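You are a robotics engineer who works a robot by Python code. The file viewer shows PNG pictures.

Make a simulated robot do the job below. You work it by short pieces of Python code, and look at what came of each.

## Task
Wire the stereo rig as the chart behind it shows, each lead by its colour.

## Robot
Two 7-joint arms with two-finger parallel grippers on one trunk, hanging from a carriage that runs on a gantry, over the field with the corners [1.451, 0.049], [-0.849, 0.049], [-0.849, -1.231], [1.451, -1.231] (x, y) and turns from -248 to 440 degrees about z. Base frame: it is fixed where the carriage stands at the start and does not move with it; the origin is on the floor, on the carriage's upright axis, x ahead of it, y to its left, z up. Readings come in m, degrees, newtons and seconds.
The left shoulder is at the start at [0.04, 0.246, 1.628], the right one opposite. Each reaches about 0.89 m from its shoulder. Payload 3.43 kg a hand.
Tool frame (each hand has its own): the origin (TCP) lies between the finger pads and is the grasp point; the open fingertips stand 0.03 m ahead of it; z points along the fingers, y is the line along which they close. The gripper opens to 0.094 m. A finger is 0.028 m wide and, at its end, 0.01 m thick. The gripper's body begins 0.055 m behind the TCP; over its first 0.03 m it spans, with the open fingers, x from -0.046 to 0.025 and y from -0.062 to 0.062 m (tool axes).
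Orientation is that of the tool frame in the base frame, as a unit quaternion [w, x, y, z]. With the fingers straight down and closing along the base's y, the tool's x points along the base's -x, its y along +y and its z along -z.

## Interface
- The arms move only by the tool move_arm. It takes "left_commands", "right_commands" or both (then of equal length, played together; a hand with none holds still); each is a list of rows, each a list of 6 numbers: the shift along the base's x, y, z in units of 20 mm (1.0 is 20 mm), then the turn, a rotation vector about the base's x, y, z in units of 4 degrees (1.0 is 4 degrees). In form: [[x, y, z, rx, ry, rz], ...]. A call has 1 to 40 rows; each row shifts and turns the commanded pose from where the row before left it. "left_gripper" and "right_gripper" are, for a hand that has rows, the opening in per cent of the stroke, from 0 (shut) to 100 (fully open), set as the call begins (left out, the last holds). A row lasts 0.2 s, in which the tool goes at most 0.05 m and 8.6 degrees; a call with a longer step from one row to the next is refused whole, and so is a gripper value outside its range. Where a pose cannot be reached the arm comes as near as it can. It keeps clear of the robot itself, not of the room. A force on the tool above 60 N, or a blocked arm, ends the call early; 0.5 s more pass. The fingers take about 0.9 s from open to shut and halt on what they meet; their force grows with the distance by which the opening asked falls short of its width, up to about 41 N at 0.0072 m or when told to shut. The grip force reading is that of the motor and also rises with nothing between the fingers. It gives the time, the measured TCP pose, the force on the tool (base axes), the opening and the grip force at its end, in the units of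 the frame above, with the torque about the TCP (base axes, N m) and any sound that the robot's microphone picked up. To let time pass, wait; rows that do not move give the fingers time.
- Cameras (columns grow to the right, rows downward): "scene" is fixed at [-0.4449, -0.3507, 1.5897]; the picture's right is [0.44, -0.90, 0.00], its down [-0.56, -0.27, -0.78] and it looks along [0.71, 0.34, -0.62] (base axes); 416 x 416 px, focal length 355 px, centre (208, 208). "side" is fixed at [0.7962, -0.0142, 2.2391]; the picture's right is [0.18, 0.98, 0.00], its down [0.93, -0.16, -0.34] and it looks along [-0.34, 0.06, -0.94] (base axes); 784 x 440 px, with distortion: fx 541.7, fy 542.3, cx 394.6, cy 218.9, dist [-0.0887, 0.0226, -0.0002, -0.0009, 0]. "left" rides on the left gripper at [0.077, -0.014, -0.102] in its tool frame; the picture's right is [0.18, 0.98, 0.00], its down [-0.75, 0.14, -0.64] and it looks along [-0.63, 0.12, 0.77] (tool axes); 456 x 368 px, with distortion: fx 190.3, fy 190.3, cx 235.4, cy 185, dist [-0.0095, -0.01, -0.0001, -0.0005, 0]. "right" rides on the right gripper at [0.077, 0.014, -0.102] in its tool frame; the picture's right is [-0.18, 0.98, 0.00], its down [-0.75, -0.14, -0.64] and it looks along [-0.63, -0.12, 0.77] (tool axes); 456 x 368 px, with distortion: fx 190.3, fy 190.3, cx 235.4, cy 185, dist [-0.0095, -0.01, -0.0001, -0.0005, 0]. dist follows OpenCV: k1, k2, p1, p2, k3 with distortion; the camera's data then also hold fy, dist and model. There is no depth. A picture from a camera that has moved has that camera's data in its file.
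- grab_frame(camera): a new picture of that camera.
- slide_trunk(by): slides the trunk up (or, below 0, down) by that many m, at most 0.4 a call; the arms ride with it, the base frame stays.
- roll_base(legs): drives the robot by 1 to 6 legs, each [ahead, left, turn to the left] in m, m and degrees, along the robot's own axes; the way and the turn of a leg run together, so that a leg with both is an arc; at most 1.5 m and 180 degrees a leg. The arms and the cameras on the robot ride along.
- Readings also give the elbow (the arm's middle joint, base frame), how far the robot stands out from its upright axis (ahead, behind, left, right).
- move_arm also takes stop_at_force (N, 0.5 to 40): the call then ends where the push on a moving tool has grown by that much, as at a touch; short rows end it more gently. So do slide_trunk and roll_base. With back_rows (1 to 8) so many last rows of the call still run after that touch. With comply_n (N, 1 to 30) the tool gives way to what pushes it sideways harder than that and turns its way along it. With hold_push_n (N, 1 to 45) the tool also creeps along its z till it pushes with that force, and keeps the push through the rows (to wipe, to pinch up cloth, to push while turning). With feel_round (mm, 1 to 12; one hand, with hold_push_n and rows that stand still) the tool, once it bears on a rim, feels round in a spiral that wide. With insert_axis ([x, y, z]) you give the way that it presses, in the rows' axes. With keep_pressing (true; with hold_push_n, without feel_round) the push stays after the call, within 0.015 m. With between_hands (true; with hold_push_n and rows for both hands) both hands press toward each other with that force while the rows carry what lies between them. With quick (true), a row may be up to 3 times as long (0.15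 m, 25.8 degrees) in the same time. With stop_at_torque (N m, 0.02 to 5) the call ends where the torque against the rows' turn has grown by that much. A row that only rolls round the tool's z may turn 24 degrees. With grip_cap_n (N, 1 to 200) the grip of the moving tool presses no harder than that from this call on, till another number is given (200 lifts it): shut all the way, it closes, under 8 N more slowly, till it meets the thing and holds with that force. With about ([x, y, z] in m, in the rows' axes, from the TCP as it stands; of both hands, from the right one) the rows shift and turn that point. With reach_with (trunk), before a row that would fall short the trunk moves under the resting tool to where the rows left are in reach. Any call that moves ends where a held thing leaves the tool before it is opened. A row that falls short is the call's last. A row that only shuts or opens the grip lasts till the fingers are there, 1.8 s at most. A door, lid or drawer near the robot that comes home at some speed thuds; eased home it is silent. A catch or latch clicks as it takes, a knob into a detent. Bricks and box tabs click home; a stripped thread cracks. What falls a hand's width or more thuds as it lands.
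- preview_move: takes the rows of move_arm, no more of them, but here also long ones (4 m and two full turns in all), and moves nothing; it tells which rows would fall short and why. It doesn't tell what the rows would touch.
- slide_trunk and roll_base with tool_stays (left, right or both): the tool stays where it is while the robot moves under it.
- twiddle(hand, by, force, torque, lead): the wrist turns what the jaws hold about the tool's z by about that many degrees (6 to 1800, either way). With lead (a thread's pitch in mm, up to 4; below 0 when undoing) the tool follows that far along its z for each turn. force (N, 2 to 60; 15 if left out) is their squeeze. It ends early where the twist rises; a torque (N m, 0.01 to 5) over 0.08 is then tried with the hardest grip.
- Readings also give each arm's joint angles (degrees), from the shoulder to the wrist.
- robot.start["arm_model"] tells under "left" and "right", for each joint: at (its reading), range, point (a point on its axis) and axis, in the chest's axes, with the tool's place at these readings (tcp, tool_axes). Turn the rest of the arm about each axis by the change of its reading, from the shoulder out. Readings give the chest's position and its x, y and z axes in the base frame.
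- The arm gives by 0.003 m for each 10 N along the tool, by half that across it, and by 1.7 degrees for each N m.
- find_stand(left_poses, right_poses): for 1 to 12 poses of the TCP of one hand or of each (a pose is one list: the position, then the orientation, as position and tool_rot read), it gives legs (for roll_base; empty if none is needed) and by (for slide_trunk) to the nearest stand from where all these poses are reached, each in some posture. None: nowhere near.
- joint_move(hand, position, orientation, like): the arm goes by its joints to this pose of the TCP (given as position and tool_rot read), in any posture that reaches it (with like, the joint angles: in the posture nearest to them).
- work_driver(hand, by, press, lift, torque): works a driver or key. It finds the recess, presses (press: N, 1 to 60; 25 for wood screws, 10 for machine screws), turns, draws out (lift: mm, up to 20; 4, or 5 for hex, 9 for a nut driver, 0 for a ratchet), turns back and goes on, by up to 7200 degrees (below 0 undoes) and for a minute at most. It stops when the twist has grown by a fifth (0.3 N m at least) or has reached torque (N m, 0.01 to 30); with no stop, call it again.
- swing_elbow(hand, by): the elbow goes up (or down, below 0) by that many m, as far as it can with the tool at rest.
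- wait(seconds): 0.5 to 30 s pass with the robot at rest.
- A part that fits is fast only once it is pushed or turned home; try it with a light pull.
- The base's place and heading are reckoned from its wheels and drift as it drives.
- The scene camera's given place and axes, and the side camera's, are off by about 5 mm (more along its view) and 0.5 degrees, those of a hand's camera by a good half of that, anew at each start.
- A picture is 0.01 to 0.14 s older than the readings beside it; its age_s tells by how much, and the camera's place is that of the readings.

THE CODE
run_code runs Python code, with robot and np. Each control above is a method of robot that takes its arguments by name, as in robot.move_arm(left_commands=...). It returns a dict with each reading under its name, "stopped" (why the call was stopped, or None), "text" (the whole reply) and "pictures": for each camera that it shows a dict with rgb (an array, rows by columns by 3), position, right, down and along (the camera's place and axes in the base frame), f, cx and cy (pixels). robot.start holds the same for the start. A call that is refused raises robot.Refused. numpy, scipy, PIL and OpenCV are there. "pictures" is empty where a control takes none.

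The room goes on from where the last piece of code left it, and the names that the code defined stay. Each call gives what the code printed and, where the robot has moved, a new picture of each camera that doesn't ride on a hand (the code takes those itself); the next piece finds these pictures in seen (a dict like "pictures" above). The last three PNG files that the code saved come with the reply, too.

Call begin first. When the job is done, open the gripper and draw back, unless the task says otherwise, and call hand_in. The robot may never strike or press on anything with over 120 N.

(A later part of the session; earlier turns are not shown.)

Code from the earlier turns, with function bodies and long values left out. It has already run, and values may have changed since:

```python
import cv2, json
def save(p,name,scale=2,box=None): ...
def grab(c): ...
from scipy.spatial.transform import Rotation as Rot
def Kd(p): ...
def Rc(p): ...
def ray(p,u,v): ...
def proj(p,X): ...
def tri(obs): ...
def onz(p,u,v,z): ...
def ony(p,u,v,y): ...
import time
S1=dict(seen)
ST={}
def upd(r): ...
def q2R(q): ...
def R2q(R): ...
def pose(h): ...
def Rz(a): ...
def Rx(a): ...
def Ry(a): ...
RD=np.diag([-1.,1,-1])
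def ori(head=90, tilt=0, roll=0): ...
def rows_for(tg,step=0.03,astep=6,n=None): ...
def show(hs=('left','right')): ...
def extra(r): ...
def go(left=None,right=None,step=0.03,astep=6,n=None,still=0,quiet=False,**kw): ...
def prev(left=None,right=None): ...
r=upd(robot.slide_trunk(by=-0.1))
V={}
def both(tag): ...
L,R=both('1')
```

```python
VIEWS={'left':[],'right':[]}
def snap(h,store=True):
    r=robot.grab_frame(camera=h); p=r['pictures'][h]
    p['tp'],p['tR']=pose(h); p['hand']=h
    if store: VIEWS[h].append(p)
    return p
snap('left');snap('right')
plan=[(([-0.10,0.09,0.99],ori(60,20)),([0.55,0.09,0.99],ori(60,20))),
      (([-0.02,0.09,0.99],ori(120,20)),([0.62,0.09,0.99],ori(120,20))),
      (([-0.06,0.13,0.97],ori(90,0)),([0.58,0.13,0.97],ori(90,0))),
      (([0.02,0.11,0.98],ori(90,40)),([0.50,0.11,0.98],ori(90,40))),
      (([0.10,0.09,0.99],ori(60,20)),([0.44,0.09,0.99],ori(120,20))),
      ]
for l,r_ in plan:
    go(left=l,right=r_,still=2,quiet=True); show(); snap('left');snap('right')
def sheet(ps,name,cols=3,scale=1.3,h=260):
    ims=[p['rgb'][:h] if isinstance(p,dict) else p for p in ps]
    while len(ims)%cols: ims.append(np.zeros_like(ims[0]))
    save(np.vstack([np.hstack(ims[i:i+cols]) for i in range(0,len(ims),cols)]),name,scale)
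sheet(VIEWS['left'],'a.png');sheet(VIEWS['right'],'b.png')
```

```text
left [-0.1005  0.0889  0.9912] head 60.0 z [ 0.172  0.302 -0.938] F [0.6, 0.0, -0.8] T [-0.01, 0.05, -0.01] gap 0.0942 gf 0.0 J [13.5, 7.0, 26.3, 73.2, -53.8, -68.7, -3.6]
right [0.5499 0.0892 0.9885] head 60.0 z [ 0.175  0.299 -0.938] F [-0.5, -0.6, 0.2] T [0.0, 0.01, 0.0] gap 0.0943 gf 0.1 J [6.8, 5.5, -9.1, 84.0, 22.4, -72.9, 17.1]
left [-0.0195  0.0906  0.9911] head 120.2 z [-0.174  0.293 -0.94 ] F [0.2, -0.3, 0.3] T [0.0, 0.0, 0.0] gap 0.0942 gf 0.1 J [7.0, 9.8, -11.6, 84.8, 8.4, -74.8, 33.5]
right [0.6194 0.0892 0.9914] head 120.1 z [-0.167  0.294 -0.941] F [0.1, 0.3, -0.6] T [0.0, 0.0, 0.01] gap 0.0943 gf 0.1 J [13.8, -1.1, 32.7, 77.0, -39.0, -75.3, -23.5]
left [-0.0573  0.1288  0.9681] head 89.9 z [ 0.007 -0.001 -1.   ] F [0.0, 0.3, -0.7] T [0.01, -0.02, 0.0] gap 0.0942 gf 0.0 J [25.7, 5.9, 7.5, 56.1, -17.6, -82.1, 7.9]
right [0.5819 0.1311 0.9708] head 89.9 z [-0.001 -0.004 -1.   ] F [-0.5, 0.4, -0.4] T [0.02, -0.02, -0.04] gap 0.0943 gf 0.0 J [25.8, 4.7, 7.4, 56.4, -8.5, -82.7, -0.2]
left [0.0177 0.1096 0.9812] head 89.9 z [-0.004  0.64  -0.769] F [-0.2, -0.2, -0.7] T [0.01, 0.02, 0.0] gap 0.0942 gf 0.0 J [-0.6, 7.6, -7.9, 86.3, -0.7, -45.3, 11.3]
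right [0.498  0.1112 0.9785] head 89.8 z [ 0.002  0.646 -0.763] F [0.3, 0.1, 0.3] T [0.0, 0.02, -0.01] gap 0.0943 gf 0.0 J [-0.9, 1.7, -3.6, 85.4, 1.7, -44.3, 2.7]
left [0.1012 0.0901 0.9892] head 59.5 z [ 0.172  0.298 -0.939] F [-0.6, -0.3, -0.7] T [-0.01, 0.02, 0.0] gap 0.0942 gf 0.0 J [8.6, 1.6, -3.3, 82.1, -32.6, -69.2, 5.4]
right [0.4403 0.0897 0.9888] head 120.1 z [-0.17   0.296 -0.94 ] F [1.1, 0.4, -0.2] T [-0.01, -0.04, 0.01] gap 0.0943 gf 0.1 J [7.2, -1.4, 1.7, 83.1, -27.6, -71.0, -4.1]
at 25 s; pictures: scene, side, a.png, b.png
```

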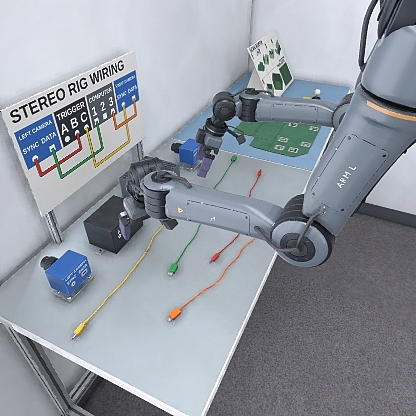

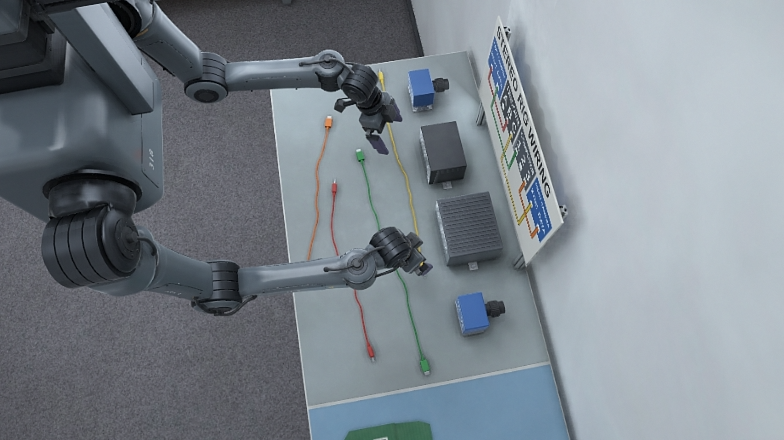

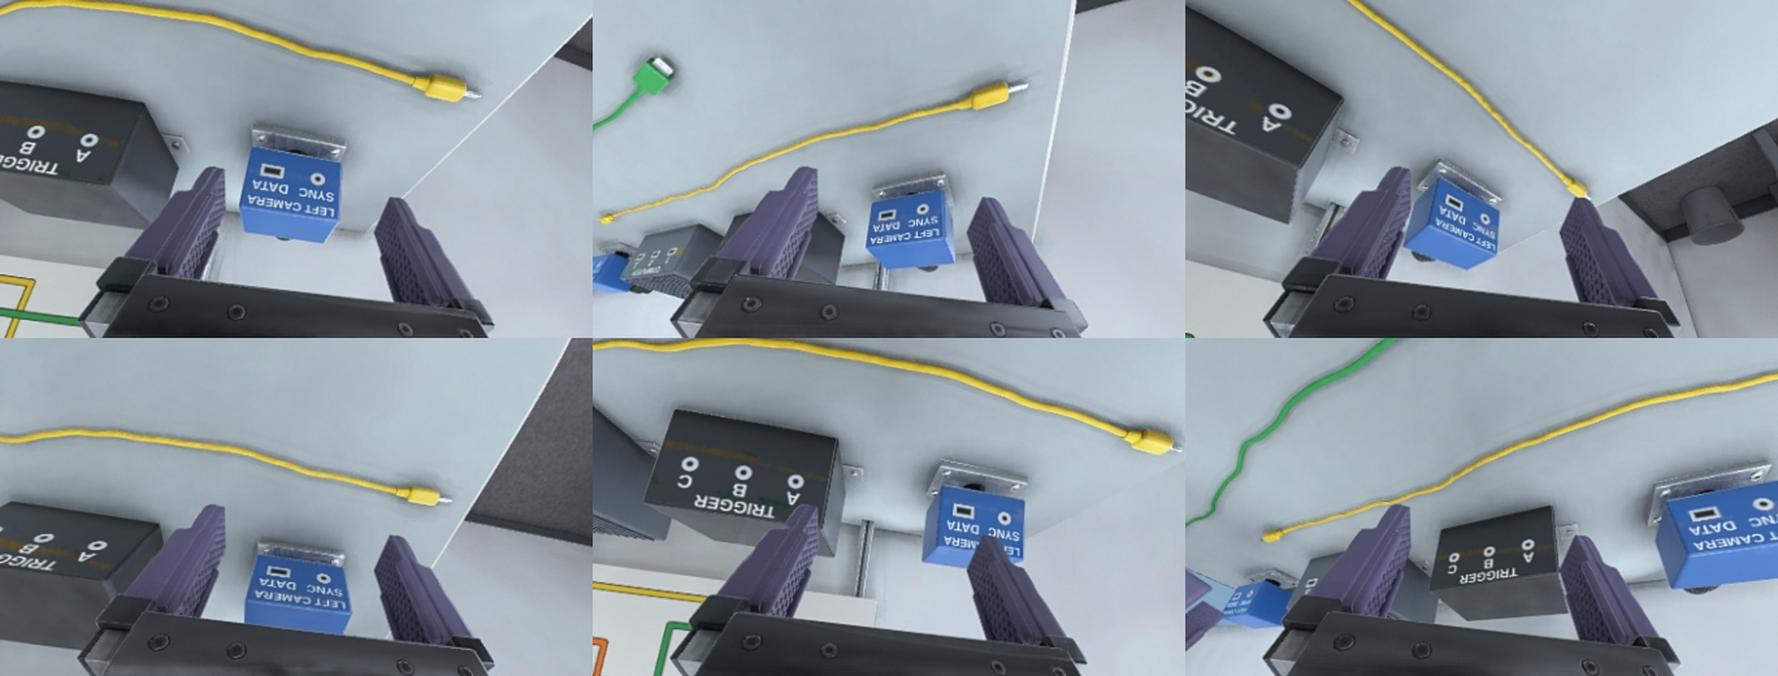

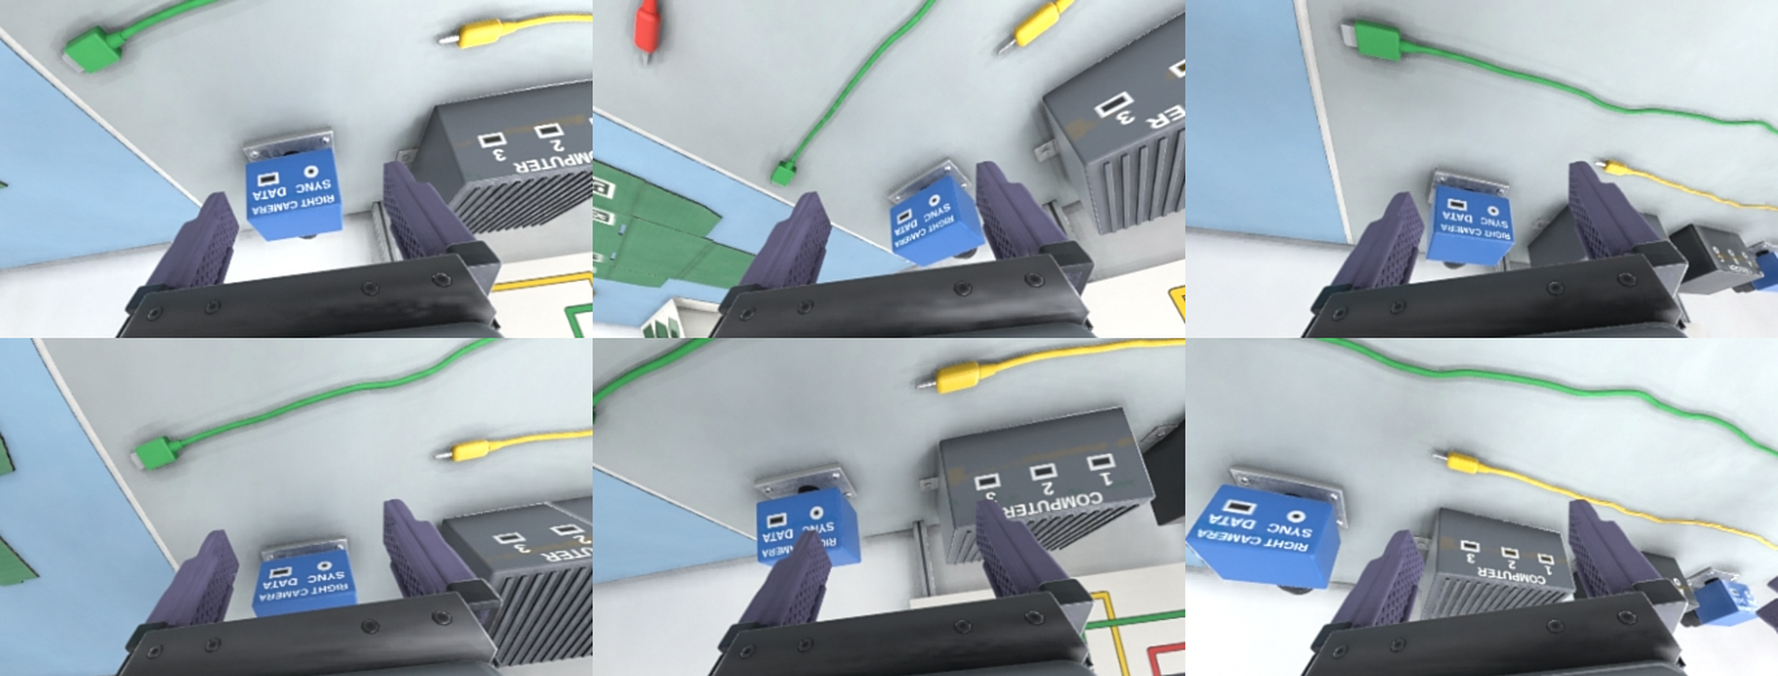

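```python
def sh(h,i,x,y,cols=3,scale=1.3,H=260):
    return (VIEWS[h][i],(x+.5)/scale-.5-456*(i%cols),(y+.5)/scale-.5-H*(i//cols))
obs0={'LS':('left',[(0,317,178),(1,923,209),(2,1484,219),(3,323,579),(4,1004,518),(5,1765,504)]),
'LD':('left',[(0,272,171),(1,887,215),(2,1456,202),(3,278,572),(4,962,510),(5,1705,514)]),
'A':('left',[(0,89,140),(2,1278,111),(3,97,545),(4,795,481),(5,1528,544)]),
'B':('left',[(0,36,131),(2,1209,74),(3,44,537),(4,743,472),(5,1489,551)]),
'C':('left',[(4,689,464),(5,1454,557)]),
'RS':('right',[(0,311,171),(1,934,201),(2,1493,210),(3,324,565),(4,816,512),(5,1295,517)]),
'RD':('right',[(0,268,178),(1,904,216),(2,1457,204),(3,280,572),(4,776,520),(5,1238,507)]),
'3':('right',[(0,492,139),(1,1114,105),(3,511,538),(4,987,481),(5,1470,547)]),
'2':('right',[(0,549,130),(3,564,529),(4,1043,471),(5,1509,553)]),
'1':('right',[(4,1100,461),(5,1545,560)])}
SK={}
for k,(h,o) in obs0.items():
    X,e=tri([sh(h,*t) for t in o]);SK[k]=X;print(k,X,np.array(e).tolist())
def rect(p,O,ex,ey,w,h,res=0.0002,interp=cv2.INTER_CUBIC):
    # image of a plane: centre O, picture right = ex, picture up = ey
    nx=int(round(w/res))|1;ny=int(round(h/res))|1
    a=(np.arange(nx)-nx//2)*res;b=-(np.arange(ny)-ny//2)*res
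    A,B=np.meshgrid(a,b)
    X=np.array(O)+A[...,None]*np.array(ex)+B[...,None]*np.array(ey)
    Xc=(X-p['position'])@Rc(p)
    x=Xc[...,0]/Xc[...,2];y=Xc[...,1]/Xc[...,2]
    K,d=Kd(p);r2=x*x+y*y;f=1+d[0]*r2+d[1]*r2*r2+d[4]*r2**3
    xd=x*f+2*d[2]*x*y+d[3]*(r2+2*x*x);yd=y*f+d[2]*(r2+2*y*y)+2*d[3]*x*y
    return cv2.remap(p['rgb'],(K[0,0]*xd+K[0,2]).astype('f4'),(K[1,1]*yd+K[1,2]).astype('f4'),interp)
EX=np.array([1.,0,0]);EY=np.array([0,1.,0]);EZ=np.array([0,0,1.])
rowsim=[]
for k,(h,o) in obs0.items():
    ims=[rect(VIEWS[h][i],SK[k],EX,EZ,0.03,0.024) for i in range(6)]
    rowsim.append(np.hstack(ims))
save(np.hstack([np.vstack(rowsim[:5]),np.vstack(rowsim[5:])]),'a.png',1)
```

```text
LS [-0.0855  0.1881  0.9   ] [[0.2, 1.9], [0.1, -0.0], [1.5, 0.3], [0.8, -1.6], [-0.5, 0.5], [-4.4, 0.5]]
LD [-0.0452  0.1877  0.9001] [[0.0, 0.9], [0.1, -0.2], [-0.2, 0.8], [0.8, -1.7], [0.8, 0.8], [-2.9, 0.1]]
A [0.1049 0.1894 0.8993] [[0.5, 0.9], [2.4, 0.4], [0.2, -1.0], [0.4, 0.3], [-1.7, 0.8]]
B [0.1472 0.1894 0.8991] [[0.7, 1.1], [0.9, 0.1], [0.1, -1.1], [0.8, 0.1], [-1.1, 0.4]]
C [0.1834 0.1805 0.9051] [[0.6, 0.4], [-0.4, -0.2]]
RS [0.5765 0.1848 0.8987] [[-0.2, -0.7], [-0.2, 0.3], [0.4, -0.6], [0.7, 1.9], [-0.7, 0.8], [0.8, -1.2]]
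RD [0.6159 0.1846 0.8987] [[-0.4, -0.2], [-0.1, 0.9], [0.5, -1.0], [0.9, 1.4], [-0.7, 0.3], [1.1, -0.9]]
3 [0.4243 0.1849 0.8986] [[1.4, -0.7], [-1.3, 1.2], [-0.2, 1.2], [0.0, 0.4], [0.4, -1.0]]
2 [0.3809 0.1842 0.8987] [[0.2, -1.1], [2.0, 1.3], [-1.3, 0.4], [0.1, -0.7]]
1 [0.3288 0.1935 0.8933] [[-0.6, 0.2], [0.3, -0.1]]
at 25 s; pictures: a.png
```

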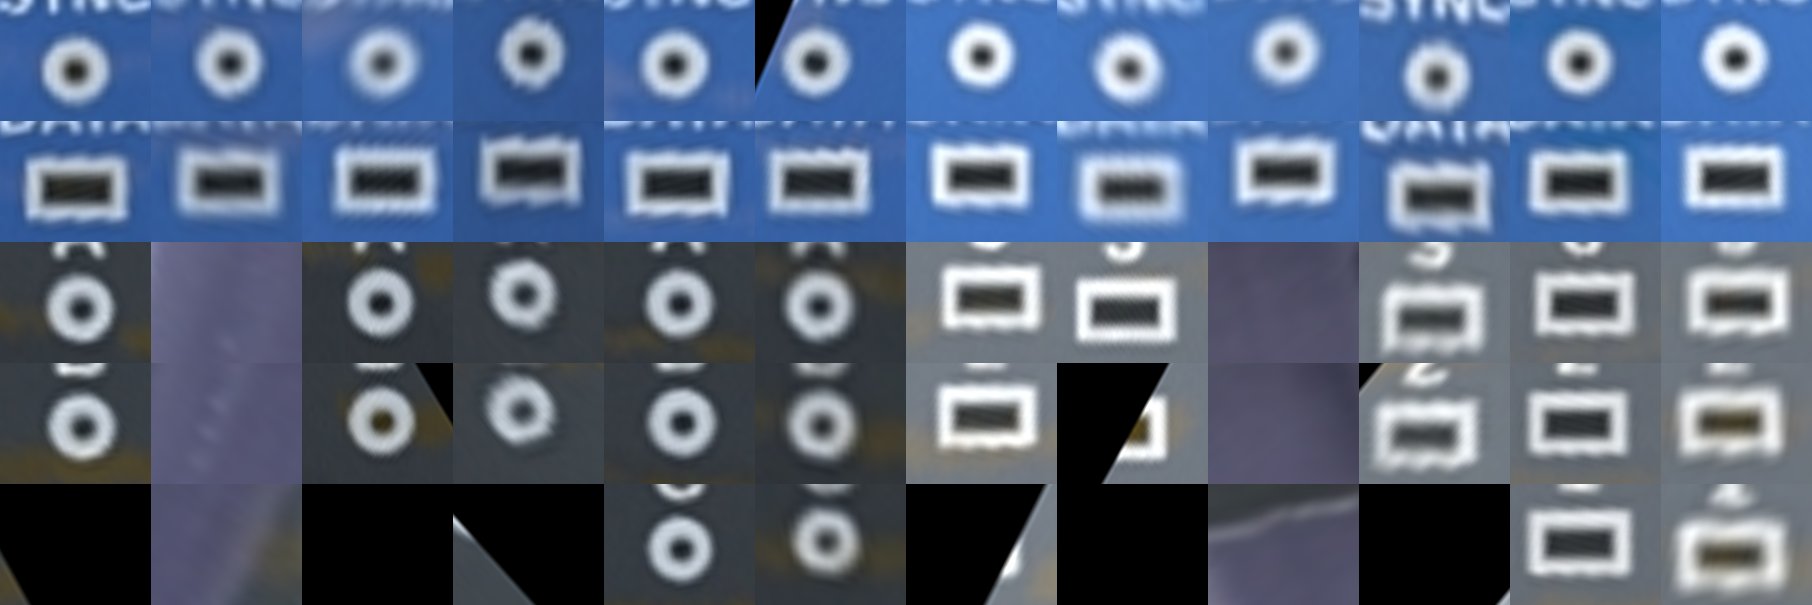

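```python
from scipy.optimize import least_squares
from scipy.ndimage import gaussian_filter
KIND={k:('rect' if k in('LD','RD','1','2','3') else 'round') for k in SK}
SK['C']=SK['B']+(SK['B']-SK['A']);SK['1']=SK['2']+(SK['2']-SK['3'])
res=0.0002
def templ(kind):
    w,h=(0.024,0.0164) if kind=='rect' else (0.017,0.0164)
    nx=int(round(w/res))|1;ny=int(round(h/res))|1
    A,B=np.meshgrid((np.arange(nx)-nx//2)*res,(np.arange(ny)-ny//2)*res)
    if kind=='rect': o=(abs(A)<0.010)&(abs(B)<0.0062);i=(abs(A)<0.007)&(abs(B)<0.003)
    else: r=np.hypot(A,B);o=r<0.0065;i=r<0.0026
    T=np.where(i,0.1,np.where(o,1,0.25)).astype('f4')
    return gaussian_filter(T,3)
TP={k:templ(k) for k in('rect','round')}
def detect(p,k,X=None,search=0.006):
    X=SK[k] if X is None else X
    if ((X-p['position'])@Rc(p))[2]<0.05: return None
    uv=proj(p,X)[0]
    if not(10<uv[0]<446 and 8<uv[1]<240): return None
    T=TP[KIND[k]]
    im=rect(p,X,EX,EZ,T.shape[1]*res+2*search,T.shape[0]*res+2*search,res)[...,0].astype('f4')
    c=cv2.matchTemplate(im,T,cv2.TM_CCOEFF_NORMED)
    j,i=np.unravel_index(c.argmax(),c.shape)
    if not(0<i<c.shape[1]-1 and 0<j<c.shape[0]-1): return None
    dx=(c[j,i-1]-c[j,i+1])/(2*(c[j,i-1]-2*c[j,i]+c[j,i+1]));dy=(c[j-1,i]-c[j+1,i])/(2*(c[j-1,i]-2*c[j,i]+c[j+1,i]))
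    Y=X+EX*(i+dx-(c.shape[1]-1)/2)*res-EZ*(j+dy-(c.shape[0]-1)/2)*res
    return proj(p,Y)[0],float(c[j,i]),Y
for h in VIEWS:
    for p in VIEWS[h]:
        print(h,(p['position']-p['tp'])@p['tR'],(p['tR'].T@Rc(p))[:,2],p['age_s'])
CAL={'left':np.zeros(6),'right':np.zeros(6)}
def fix(p,c=None,dv=None):
    c=CAL[p['hand']] if c is None else c
    q=dict(p.get('raw',p)); raw=p.get('raw',p)
    R=Rc(raw);pos=raw['position']+R@c[:3]*1e-3
    R=R@Rot.from_rotvec(np.radians(c[3:])).as_matrix()
    if dv is not None:
        pos=pos+dv[:3]*1e-3;R=Rot.from_rotvec(np.radians(dv[3:])).as_matrix()@R
    q['position']=pos;q['right'],q['down'],q['along']=R.T;q['raw']=raw
    return q
def ba(h,sp=0.5,sr=0.1,verbose=True,views=None):
    views=VIEWS[h] if views is None else views
    O=[]
    for i,p in enumerate(views):
        for k in SK:
            if np.linalg.norm(SK[k]-p['position'])>0.32: continue
            d=detect(fix(p),k)
            if d and d[1]>0.85: O.append((i,k,d[0]))
    ks=[k for k in SK if sum(o[1]==k for o in O)>=2];O=[o for o in O if o[1] in ks]
    n=len(views)
    def f(x,raw=False):
        c=x[:6];P=x[6:6+3*len(ks)].reshape(-1,3)*1e-3;D=x[6+3*len(ks):].reshape(-1,6)
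        cams=[fix(p,c,D[i]) for i,p in enumerate(views)]
        e=np.array([proj(cams[i],P[ks.index(k)])[0]-uv for i,k,uv in O])
        if raw: return e,D
        return np.r_[e.ravel()/0.15,c[:3]/3,c[3:]/0.3,(D[:,:3]/sp).ravel(),(D[:,3:]/sr).ravel()]
    x0=np.r_[CAL[h],np.array([SK[k] for k in ks]).ravel()*1e3,np.zeros(6*n)]
    s=least_squares(f,x0,loss='soft_l1',f_scale=2)
    e,D=f(s.x,True);cov=np.linalg.inv(s.jac.T@s.jac);sdv=np.sqrt(np.diag(cov))
    P={k:s.x[6+3*i:9+3*i]*1e-3 for i,k in enumerate(ks)}
    if verbose:
        print(h,'n',len(O),'rms',np.sqrt((e**2).mean()),'cal',s.x[:6].round(2),'sd',sdv[:6].round(2))
        for i,k in enumerate(ks): print(' ',k,P[k],sdv[6+3*i:9+3*i].round(2),sum(o[1]==k for o in O))
        print(D.round(2))
    return s.x[:6],P
for h in VIEWS:
    c,P=ba(h);CAL[h]=c;SK.update(P)
```

```text
left [ 0.0782 -0.0134 -0.1011] [-0.6304  0.1199  0.767 ] 0.038
left [ 0.0764 -0.0138 -0.1004] [-0.6299  0.1177  0.7678] 0.024
left [ 0.0774 -0.0146 -0.1015] [-0.6291  0.1159  0.7686] 0.029
left [ 0.0758 -0.0126 -0.1023] [-0.6313  0.1177  0.7665] 0.033
left [ 0.0778 -0.0138 -0.1019] [-0.6314  0.1187  0.7663] 0.02
left [ 0.0773 -0.0125 -0.1027] [-0.632   0.1174  0.766 ] 0.023
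right [ 0.0769  0.0156 -0.1011] [-0.6328 -0.121   0.7647] 0.045
right [ 0.0773  0.015  -0.1024] [-0.6319 -0.1204  0.7657] 0.032
right [ 0.0762  0.0143 -0.1025] [-0.6326 -0.1184  0.7654] 0.036
right [ 0.078   0.0132 -0.0998] [-0.6321 -0.1175  0.7659] 0.04
right [ 0.0775  0.0142 -0.1016] [-0.6297 -0.1167  0.768 ] 0.027
right [ 0.0775  0.0133 -0.102 ] [-0.6315 -0.1181  0.7664] 0.03
left n 24 rms 0.02533878809794825 cal [ 1.4  -2.32  3.72 -0.12 -0.12 -0.04] sd [0.79 1.15 0.98 0.17 0.15 0.16]
  LS [-0.0857  0.1881  0.8978] [0.95 0.86 1.36] 6
  LD [-0.0458  0.1883  0.8977] [0.91 0.85 1.32] 6
  A [0.1026 0.1892 0.8976] [1.   1.04 1.27] 5
  B [0.1449 0.1894 0.8975] [1.14 1.17 1.31] 5
  C [0.187  0.1891 0.8978] [1.66 1.72 1.58] 2
[[ 0.3   0.28  0.31  0.06  0.03 -0.05]
 [-0.19 -0.01 -0.13 -0.02  0.02  0.03]
 [-0.23  0.    0.28  0.04 -0.01  0.06]
 [ 0.02 -0.32 -0.02 -0.04  0.02 -0.05]
 [-0.06 -0.11 -0.39 -0.06  0.03 -0.01]
 [ 0.17  0.16 -0.05  0.01 -0.1   0.03]]
right n 23 rms 0.02637286856239464 cal [ 1.93  3.26 -2.18 -0.07  0.29 -0.08] sd [0.81 1.19 1.03 0.17 0.16 0.18]
  RS [0.5736 0.1856 0.9023] [0.96 0.88 1.38] 6
  RD [0.6132 0.1856 0.9025] [1.01 0.89 1.42] 6
  3 [0.421  0.186  0.9013] [1.05 1.08 1.29] 5
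  2 [0.3752 0.1861 0.9011] [1.28 1.24 1.31] 4
  1 [0.3297 0.1857 0.9011] [1.92 1.96 1.65] 2
[[-0.2  -0.24 -0.35 -0.07  0.01  0.04]
 [ 0.33 -0.04  0.09  0.01 -0.02 -0.06]
 [ 0.13 -0.17 -0.39 -0.07 -0.03 -0.01]
 [-0.32  0.32  0.56  0.09  0.03  0.05]
 [ 0.18  0.01  0.23  0.03 -0.07  0.  ]
 [-0.12  0.13 -0.12 -0.    0.05 -0.01]]
at 25 s; pictures: none, as the robot has not moved
```

```python
show()
for i in range(3):
    r=robot.grab_frame(camera='left');p=r['pictures']['left'];print(list(r.keys()),p['position'],p['along'],p['age_s'])
    r=upd(robot.wait(seconds=0.5));show(['left']);print(ST['left_tool_rot'],ST['left_elbow'],ST['chest position'])
    tp,tR=pose('left');print((p['position']-tp)@tR)
```

```text
left [0.1012 0.0901 0.9892] head 59.5 z [ 0.172  0.298 -0.939] F [-0.6, -0.3, -0.7] T [-0.01, 0.02, 0.0] gap 0.0942 gf 0.0 J [8.6, 1.6, -3.3, 82.1, -32.6, -69.2, 5.4]
right [0.4403 0.0897 0.9888] head 120.1 z [-0.17   0.296 -0.94 ] F [1.1, 0.4, -0.2] T [-0.01, -0.04, 0.01] gap 0.0943 gf 0.1 J [7.2, -1.4, 1.7, 83.1, -27.6, -71.0, -4.1]
['stopped', 'text', 'taken', 'pictures'] [ 0.0575 -0.0094  1.059 ] [ 0.3317  0.7991 -0.5015] 0.023
left [0.101  0.0901 0.9892] head 59.5 z [ 0.172  0.298 -0.939] F [-0.4, 0.5, -0.3] T [-0.04, -0.01, -0.01] gap 0.0942 gf 0.1 J [8.6, 1.6, -3.3, 82.1, -32.6, -69.2, 5.5]
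[0.151, -0.489, 0.855, 0.088] [0.0111, -0.3126, 1.2006] [0.2629, -0.4341, 1.5289]
[ 0.0772 -0.0127 -0.1027]
['stopped', 'text', 'taken', 'pictures'] [ 0.0574 -0.0095  1.0589] [ 0.3311  0.7994 -0.5014] 0.034
left [0.101  0.09   0.9892] head 59.5 z [ 0.172  0.298 -0.939] F [0.0, -0.6, 0.1] T [0.0, -0.02, 0.02] gap 0.0942 gf 0.1 J [8.5, 1.6, -3.3, 82.1, -32.6, -69.2, 5.5]
[0.151, -0.489, 0.855, 0.088] [0.0111, -0.3126, 1.2006] [0.2629, -0.4341, 1.5289]
[ 0.0773 -0.0126 -0.1026]
['stopped', 'text', 'taken', 'pictures'] [ 0.0574 -0.0095  1.0589] [ 0.331   0.7995 -0.5014] 0.045
left [0.101  0.09   0.9892] head 59.5 z [ 0.172  0.298 -0.939] F [-0.5, 0.0, 0.1] T [0.02, 0.01, 0.02] gap 0.0942 gf 0.0 J [8.5, 1.6, -3.3, 82.1, -32.6, -69.2, 5.5]
[0.151, -0.489, 0.855, 0.088] [0.0111, -0.3126, 1.2006] [0.2629, -0.4341, 1.5289]
[ 0.0773 -0.0126 -0.1026]
at 26 s; pictures: scene, side
```

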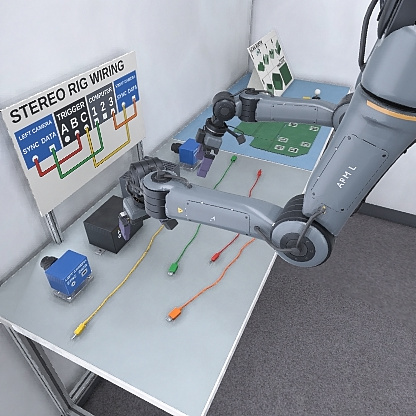

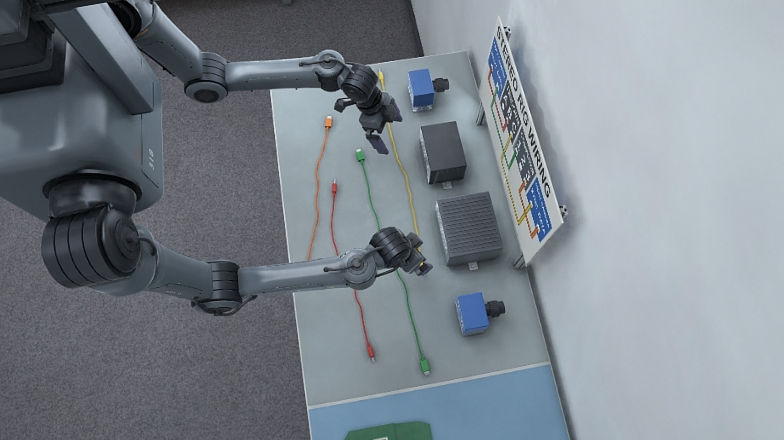

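```python
CMD={h:pose(h) for h in('left','right')}
def rows_for(tg,step=0.03,astep=6,n=None):
    d={};N=1
    for h,(p,R) in tg.items():
        p0,R0=CMD[h]
        dp=np.array(p,float)-p0 if p is not None else np.zeros(3)
        rv=np.degrees(Rot.from_matrix(R@R0.T).as_rotvec()) if R is not None else np.zeros(3)
        d[h]=(dp,rv); N=max(N,int(np.ceil(np.linalg.norm(dp)/step)),int(np.ceil(np.linalg.norm(rv)/astep)))
    if n: N=max(N,n)
    return {h+'_commands':[[float(x) for x in np.r_[dp/N/0.02,rv/N/4]]]*N for h,(dp,rv) in d.items()}
def go(left=None,right=None,step=0.03,astep=6,n=None,still=0,quiet=False,**kw):
    tg={h:v for h,v in(('left',left),('right',right)) if v is not None}
    a=rows_for(tg,step,astep,n)
    for k in a: a[k]=a[k]+[[0]*6]*still
    r=upd(robot.move_arm(**a,**kw))
    for h,(p,R) in tg.items():
        p=CMD[h][0] if p is None else np.array(p,float);R=CMD[h][1] if R is None else R
        mp,mR=pose(h)
        err=np.linalg.norm(mp-p);ae=np.degrees(Rot.from_matrix(mR@R.T).magnitude())
        if r['stopped'] or err>0.006 or ae>2 or 'hold_push_n' in kw or 'comply_n' in kw:
            print('resync',h,(mp-p)*1e3,round(ae,2));CMD[h]=(mp,mR)
        else: CMD[h]=(p,R)
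    if r['stopped']: print('STOPPED',r['stopped'])
    if not quiet or r['stopped']: extra(r); show(tg.keys())
    return r
def snap(h,store=True):
    r=robot.grab_frame(camera=h); p=r['pictures'][h]
    p['tp'],p['tR']=pose(h); p['hand']=h; p['cp'],p['cR']=CMD[h]
    if store: VIEWS[h].append(p)
    return p
plan=[(([0.02,0.11,1.0],ori(90,25,25)),([0.58,0.11,1.0],ori(90,25,25))),
      (([0.0,0.11,1.0],ori(90,25,-25)),([0.52,0.11,1.0],ori(90,25,-25))),
      (([0.02,0.11,0.99],ori(90,55,0)),([0.50,0.11,0.99],ori(90,55,0))),
      (([0.14,0.12,0.98],ori(90,15,0)),([0.56,0.12,0.98],ori(70,10,0))),
      (([0.25,0.11,0.99],ori(90,35,0)),([0.66,0.11,1.0],ori(130,10,0))),
      (([0.28,0.12,1.0],ori(70,10,0)),([0.64,0.12,1.0],ori(150,0,0))),
      (([0.10,0.13,1.02],ori(130,5,0)),([0.50,0.13,1.02],ori(50,5,0))),
      (([-0.08,0.13,1.02],ori(140,0,0)),([0.38,0.12,0.99],ori(90,15,0))),
      (([-0.08,0.13,1.02],ori(90,-5,0)),([0.27,0.11,0.99],ori(90,35,0))),
      (([-0.08,0.13,1.02],ori(40,0,0)),([0.24,0.12,1.0],ori(110,10,0))),
      ]
for l,r_ in plan:
    go(left=l,right=r_,still=3,quiet=True)
    for h in('left','right'):
        p=snap(h);print(h,'tcp-cmd',((p['tp']-p['cp'])*1e3).round(1),'cam in cmd',((p['position']-p['cp'])@p['cR']*1e3).round(1),'cam-cmd world',((p['position']-p['cp']-p['cR']@np.array([0.0772,-0.014 if h=='left' else 0.014,-0.1017]))*1e3).round(1),np.degrees(Rot.from_matrix(p['tR']@p['cR'].T).as_rotvec()).round(2))
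sheet(VIEWS['left'][6:],'a.png',4,1);sheet(VIEWS['right'][6:],'b.png',4,1)
```

```text
left tcp-cmd [0.4 1.4 0.5] cam in cmd [  75.6  -13.3 -102. ] cam-cmd world [-0.3  1.3  1.2] [ 0.22 -0.41  0.31]
right tcp-cmd [ 3.5  2.  -1. ] cam in cmd [  76.9   11.  -101.5] cam-cmd world [ 2.7  0.3 -1.3] [0.36 0.   0.37]
left tcp-cmd [0.3 0.9 0.6] cam in cmd [  75.3  -12.9 -101.7] cam-cmd world [-1.3  1.7  0.3] [-0.08 -0.47  0.11]
right tcp-cmd [ 0.9 -1.7  0.5] cam in cmd [  78.    13.8 -100.6] cam-cmd world [ 0.8 -0.3 -1.1] [-0.13  0.03  0.21]
left tcp-cmd [ 0.6 -0.2  1.1] cam in cmd [  77.1  -12.5 -101.4] cam-cmd world [-1.5  0.3 -0.1] [ 0.27 -0.18 -0.  ]
right tcp-cmd [1.4 0.7 0.7] cam in cmd [  76.9   13.1 -102. ] cam-cmd world [ 0.9 -0.1  0.4] [-0.28  0.    0.  ]
left tcp-cmd [-1.8 -0.8  0.4] cam in cmd [  77.5  -11.3 -101.3] cam-cmd world [-2.7 -0.2 -0.5] [ 0.21 -0.27  0.21]
right tcp-cmd [ 1.  -0.6  0.1] cam in cmd [  75.9   12.6 -100.3] cam-cmd world [ 1.8  0.9 -1.1] [-0.05 -0.12 -0.05]
left tcp-cmd [-0.6 -0.1  0.6] cam in cmd [  75.8  -14.3 -101.8] cam-cmd world [0.3 1.1 0.9] [ 0.23 -0.2   0.11]
right tcp-cmd [ 1.5  0.4 -1.3] cam in cmd [  78.6   14.3 -101.4] cam-cmd world [ 0.6 -1.2 -0.5] [ 0.16  0.06 -0.15]
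left tcp-cmd [-0.4 -0.5  1.7] cam in cmd [  78.   -13.7 -101.5] cam-cmd world [-0.5 -0.6 -0.3] [ 0.16 -0.27  0.36]
right tcp-cmd [3.3 1.  0.5] cam in cmd [  79.7   12.2 -100.2] cam-cmd world [ 3.   0.3 -1.5] [0.   0.   0.09]
left tcp-cmd [0.3 1.4 0.3] cam in cmd [  75.2  -15.3 -102. ] cam-cmd world [-0.3  2.3  0.5] [0.03 0.17 0.16]
right tcp-cmd [ 1.7 -0.6  1.1] cam in cmd [  77.6   12.4 -102.6] cam-cmd world [ 1.  -1.4  0.8] [-0.13  0.13  0.21]
left tcp-cmd [ 1.7 -1.2  0.5] cam in cmd [  77.3  -15.7 -101.1] cam-cmd world [ 1.2  1.3 -0.6] [0.04 0.11 0.38]
right tcp-cmd [ 2.8 -0.2  0.1] cam in cmd [  77.8   11.7 -103. ] cam-cmd world [ 2.3 -0.9  1.1] [-0.13  0.1  -0.15]
left tcp-cmd [ 0.4  0.6 -0.1] cam in cmd [  74.5  -14.7 -101.7] cam-cmd world [ 0.7  2.6 -0.2] [-0.02  0.01  0.24]
right tcp-cmd [ 2.6  1.5 -0.2] cam in cmd [  75.3   11.7 -102.3] cam-cmd world [2.3 1.3 1.6] [-0.03  0.05  0.1 ]
left tcp-cmd [0.1 1.4 1. ] cam in cmd [  77.6  -11.9 -103.1] cam-cmd world [-1.7  1.3  1.4] [-0.14 -0.29  0.5 ]
right tcp-cmd [2.2 0.6 0.3] cam in cmd [  76.9   11.7 -102.8] cam-cmd world [2.1 0.8 1.2] [ 0.29  0.02 -0.07]
at 52 s; pictures: scene, side, a.png, b.png
```

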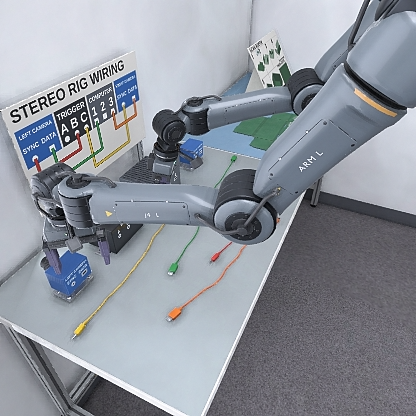

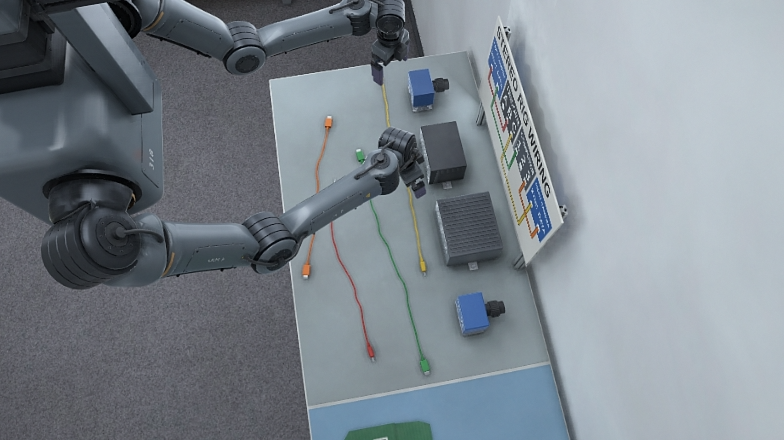

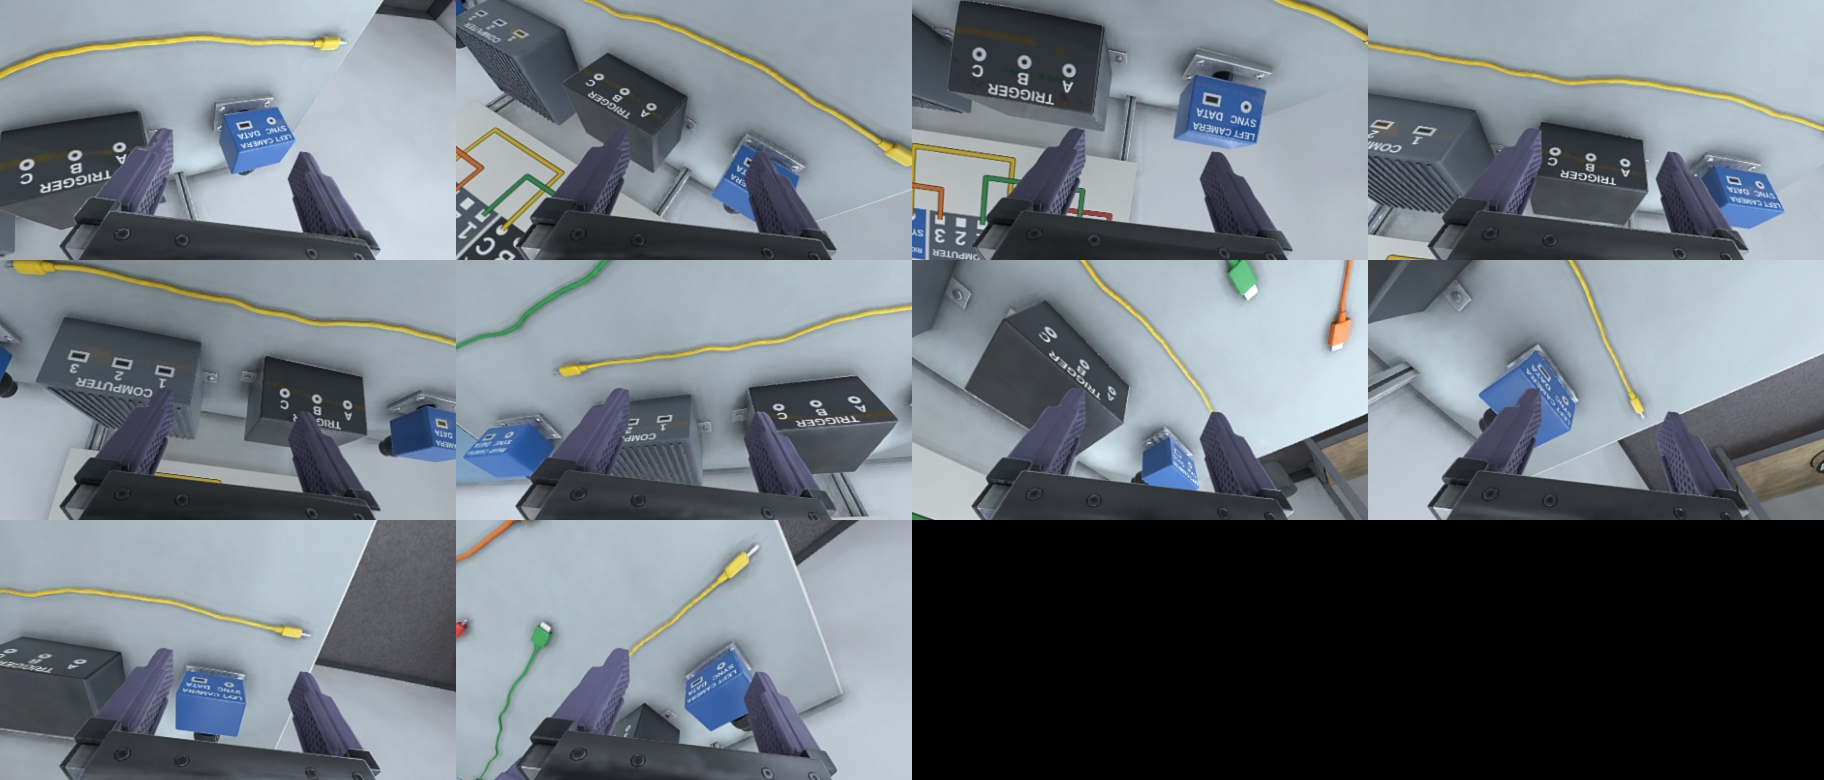

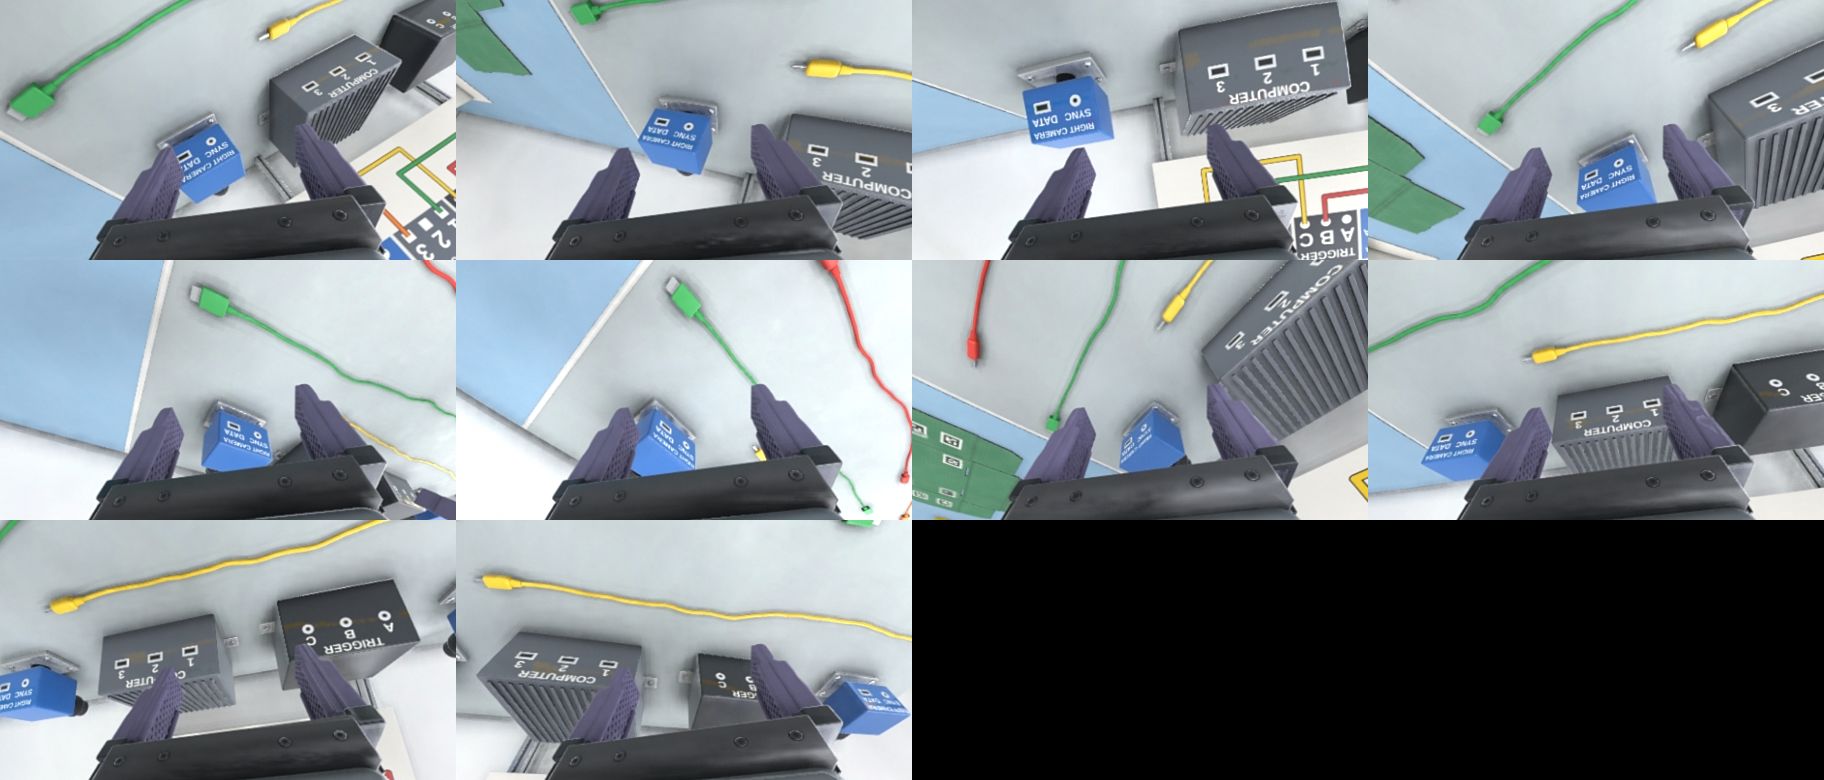

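```python
MNT={}
for h in VIEWS:
    t=np.mean([(p['position']-p['tp'])@p['tR'] for p in VIEWS[h]],0)
    R=Rot.from_matrix([p['tR'].T@Rc(p) for p in VIEWS[h]]).mean().as_matrix()
    print(h,t,R.T.round(4).tolist());MNT[h]=(t,R)
# nominal mounts are mirror images
tm=(MNT['left'][0]*[1,-1,1]+MNT['right'][0])/2
MNT['left']=(tm*[1,-1,1],MNT['left'][1]);MNT['right']=(tm,MNT['right'][1])
def toolfromcam(p):
    t,R=MNT[p['hand']];Rt=Rot.from_matrix(Rc(p)@R.T).as_matrix();return p['position']-p['tR']@t,Rt
for h in VIEWS:
    vs=[p for p in VIEWS[h] if 'cp' in p]
    a=np.array([p['tp']-p['cp'] for p in vs]);b=np.array([toolfromcam(p)[0]-p['cp'] for p in vs])
    ra=np.array([Rot.from_matrix(p['tR']@p['cR'].T).as_rotvec() for p in vs]);rb=np.array([Rot.from_matrix(toolfromcam(p)[1]@p['cR'].T).as_rotvec() for p in vs])
    print(h,a.mean(0)*1e3,a.std(0)*1e3,b.mean(0)*1e3,b.std(0)*1e3,np.degrees(ra.mean(0)),np.degrees(ra.std(0)),np.degrees(rb.mean(0)),np.degrees(rb.std(0)),np.degrees((ra-rb).std(0)))
    off=(a.mean(0)+b.mean(0))/2;ro=Rot.from_rotvec((ra.mean(0)+rb.mean(0))/2).as_matrix()
    for p in vs: p['cp']=p['cp']+off;p['cR']=ro@p['cR']
    CMD[h]=(CMD[h][0]+off,ro@CMD[h][1])
def fused(p):
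    a=toolfromcam(p);P=[a[0],p['tp']];Rs=[a[1],p['tR']]
    if 'cp' in p and np.linalg.norm(p['cp']-p['tp'])<0.004: P.append(p['cp']);Rs.append(p['cR'])
    return np.mean(P,0),Rot.from_matrix(Rs).mean().as_matrix()
def fix(p,c=None,dv=None):
    raw=p.get('raw',p);h=raw['hand']
    c=CAL[h] if c is None else c
    if 'fu' not in raw: raw['fu']=fused(raw)
    tp,tR=raw['fu']
    if dv is not None: tp=tp+dv[:3]*1e-3;tR=Rot.from_rotvec(np.radians(dv[3:])).as_matrix()@tR
    t,R=MNT[h];t=t+R@c[:3]*1e-3;R=R@Rot.from_rotvec(np.radians(c[3:])).as_matrix()
    q=dict(raw);q['position']=tp+tR@t;q['right'],q['down'],q['along']=(tR@R).T;q['raw']=raw;q['T']=(tp,tR)
    return q
def pj(p,X):
    Xc=(np.atleast_2d(X)-p['position'])@Rc(p)
    x=Xc[...,0]/Xc[...,2];y=Xc[...,1]/Xc[...,2]
    K,d=Kd(p);r2=x*x+y*y;f=1+d[0]*r2+d[1]*r2*r2+d[4]*r2**3
    return np.stack([K[0,0]*(x*f+2*d[2]*x*y+d[3]*(r2+2*x*x))+K[0,2],K[1,1]*(y*f+d[2]*(r2+2*y*y)+2*d[3]*x*y)+K[1,2]],-1)
def ba2(sp=0.45,sr=0.08):
    views=VIEWS['left']+VIEWS['right'];ks=list(SK);OB=[]
    for p in views:
        o=[]
        for j,k in enumerate(ks):
            if np.linalg.norm(SK[k]-p['position'])>0.3: continue
            d=detect(fix(p),k,search=0.007)
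            if d and d[1]>0.88: o.append((j,d[0]))
        OB.append(o)
    views=[p for p,o in zip(views,OB) if o];OB=[o for o in OB if o];n=len(views)
    def f(x,raw=False):
        C={'left':x[:6],'right':x[6:12]};P=x[12:42].reshape(-1,3)*1e-3;D=x[42:].reshape(-1,6)
        e=np.vstack([pj(fix(p,C[p['hand']],D[i]),P[[j for j,_ in OB[i]]])-np.array([u for _,u in OB[i]]) for i,p in enumerate(views)])
        if raw: return e,D
        return np.r_[e.ravel()/0.12,x[0:3]/3,x[3:6]/0.3,x[6:9]/3,x[9:12]/0.3,(D[:,:3]/sp).ravel(),(D[:,3:]/sr).ravel()]
    x0=np.r_[CAL['left'],CAL['right'],np.array([SK[k] for k in ks]).ravel()*1e3,np.zeros(6*n)]
    s=least_squares(f,x0,loss='soft_l1',f_scale=2,max_nfev=30)
    e,D=f(s.x,True);sdv=np.sqrt(np.diag(np.linalg.inv(s.jac.T@s.jac)))
    print('n',len(e),'rms',np.sqrt((e**2).mean()),'cal',s.x[:12].round(2),'sd',sdv[:12].round(2),'D',D.std(0))
    for i,k in enumerate(ks): SK[k]=s.x[12+3*i:15+3*i]*1e-3;print(' ',k,SK[k],sdv[12+3*i:15+3*i].round(2))
    CAL['left']=s.x[:6];CAL['right']=s.x[6:12]
t0=time.time();ba2();ba2();print(time.time()-t0)
```

```text
left [ 0.0768 -0.0135 -0.1015] [[0.184, 0.9829, -0.0002], [-0.7537, 0.141, -0.6419], [-0.6309, 0.1182, 0.7668]]
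right [ 0.0773  0.0145 -0.1016] [[-0.1839, 0.9829, 0.0007], [-0.7535, -0.1405, -0.6423], [-0.6312, -0.1186, 0.7665]]
left [0.1  0.29 0.66] [0.8614 0.9268 0.4716] [-0.7204  0.9622  0.5709] [1.0233 0.8791 0.6617] [ 0.0922 -0.1817  0.2367] [0.1364 0.2017 0.1427] [ 0.0906 -0.1742  0.2443] [0.1612 0.2184 0.1499] [0.094  0.0875 0.0669]
right [2.09 0.31 0.08] [0.8837 1.0464 0.7054] [ 1.6064 -0.1316  0.0345] [0.9006 0.898  1.0924] [0.0071 0.0286 0.0566] [0.1908 0.0647 0.1613] [-0.0168  0.0509  0.0659] [0.1747 0.0756 0.141 ] [0.0758 0.0598 0.074 ]
n 111 rms 0.02661696758076148 cal [ 0.9  -2.03  1.71 -0.25 -0.18  0.1   1.3   2.6  -2.58 -0.04  0.17  0.08] sd [0.37 0.53 0.35 0.11 0.06 0.05 0.41 0.56 0.37 0.11 0.07 0.05] D [0.3362 0.2457 0.2596 0.0176 0.0287 0.0241]
  LS [-0.0846  0.187   0.8996] [0.35 0.33 0.48]
  LD [-0.0446  0.1869  0.8996] [0.32 0.32 0.45]
  A [0.1033 0.1872 0.8995] [0.3  0.32 0.38]
  B [0.1453 0.1871 0.8995] [0.3  0.32 0.38]
  C [0.1874 0.1871 0.8995] [0.31 0.33 0.38]
  RS [0.5752 0.1865 0.9001] [0.37 0.36 0.45]
  RD [0.6151 0.1865 0.9001] [0.4  0.38 0.48]
  3 [0.4215 0.1868 0.8998] [0.33 0.33 0.37]
  2 [0.3755 0.1869 0.8998] [0.33 0.34 0.38]
  1 [0.3295 0.1869 0.8997] [0.32 0.35 0.39]
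n 112 rms 0.026700087994883468 cal [ 0.86 -1.99  1.67 -0.26 -0.19  0.1   1.2   2.69 -2.63 -0.04  0.16  0.08] sd [0.37 0.53 0.34 0.11 0.06 0.05 0.39 0.55 0.36 0.11 0.07 0.05] D [0.3384 0.2414 0.2601 0.0177 0.0283 0.0235]
  LS [-0.0846  0.187   0.8997] [0.35 0.33 0.48]
  LD [-0.0446  0.1869  0.8997] [0.32 0.32 0.45]
  A [0.1033 0.1872 0.8995] [0.29 0.32 0.37]
  B [0.1454 0.1872 0.8995] [0.29 0.32 0.37]
  C [0.1874 0.1871 0.8995] [0.3  0.32 0.38]
  RS [0.5754 0.1866 0.9001] [0.33 0.32 0.45]
  RD [0.6153 0.1865 0.9001] [0.35 0.32 0.48]
  3 [0.4216 0.1868 0.8999] [0.3  0.32 0.37]
  2 [0.3756 0.1869 0.8998] [0.3  0.33 0.37]
  1 [0.3296 0.1869 0.8997] [0.3  0.35 0.38]
45.81388187408447
at 52 s; pictures: none, as the robot has not moved
```

```python
go(left=([0.0,0.04,1.04],ori(90,0)),right=([0.52,0.04,1.04],ori(90,0)),quiet=True)
r=upd(robot.slide_trunk(by=-0.05));print(r['text'])
for h in CMD: CMD[h]=(CMD[h][0]+[0,0,-0.05],CMD[h][1])
prev(left=([0.10,0.014,0.98],ori(185,0)),right=([0.696,0.084,0.98],ori(5,0)))
prev(left=([-0.15,0.115,0.98],ori(180,0)),right=([0.448,0.127,0.98],ori(0,0)))
```

```text
clock: 55.5
left_position: [-0.0009, 0.0389, 0.9916]
left_tool_rot: [0.0, -0.707, 0.708, 0.001]
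left_wrist_force: [-0.6, -1.1, 0.5]
left_wrist_torque: [0.01, -0.03, 0.0]
left_finger_gap: 0.0942
left_grip_force: 0.1
left_joint angles: [7.1, 0.1, 2.7, 93.4, -1.2, -100.4, -1.5]
left_elbow: [0.0154, -0.32, 1.1471]
right_position: [0.5207, 0.0407, 0.9921]
right_tool_rot: [0.001, -0.707, 0.708, -0.002]
right_wrist_force: [0.7, -0.1, -0.2]
right_wrist_torque: [0.0, 0.02, -0.01]
right_finger_gap: 0.0943
right_grip_force: 0.1
right_joint angles: [10.5, -5.4, 15.0, 90.2, -42.1, -102.1, 27.8]
right_elbow: [0.488, -0.3031, 1.1526]
trunk travel left (down, up): [-0.631, 0.15]
robot x, y, heading: [0.2651, -0.4348, 90.0]
stands out: [0.527, 0.094, 0.325, 0.347]
chest position: [0.2626, -0.4342, 1.4796]
chest axes: [[-0.0018, 1.0, 0.0], [-1.0, -0.0018, 0.0], [0.0, 0.0, 1.0]]
every row is in reach
every row is in reach
at 55 s; pictures: scene, side
```

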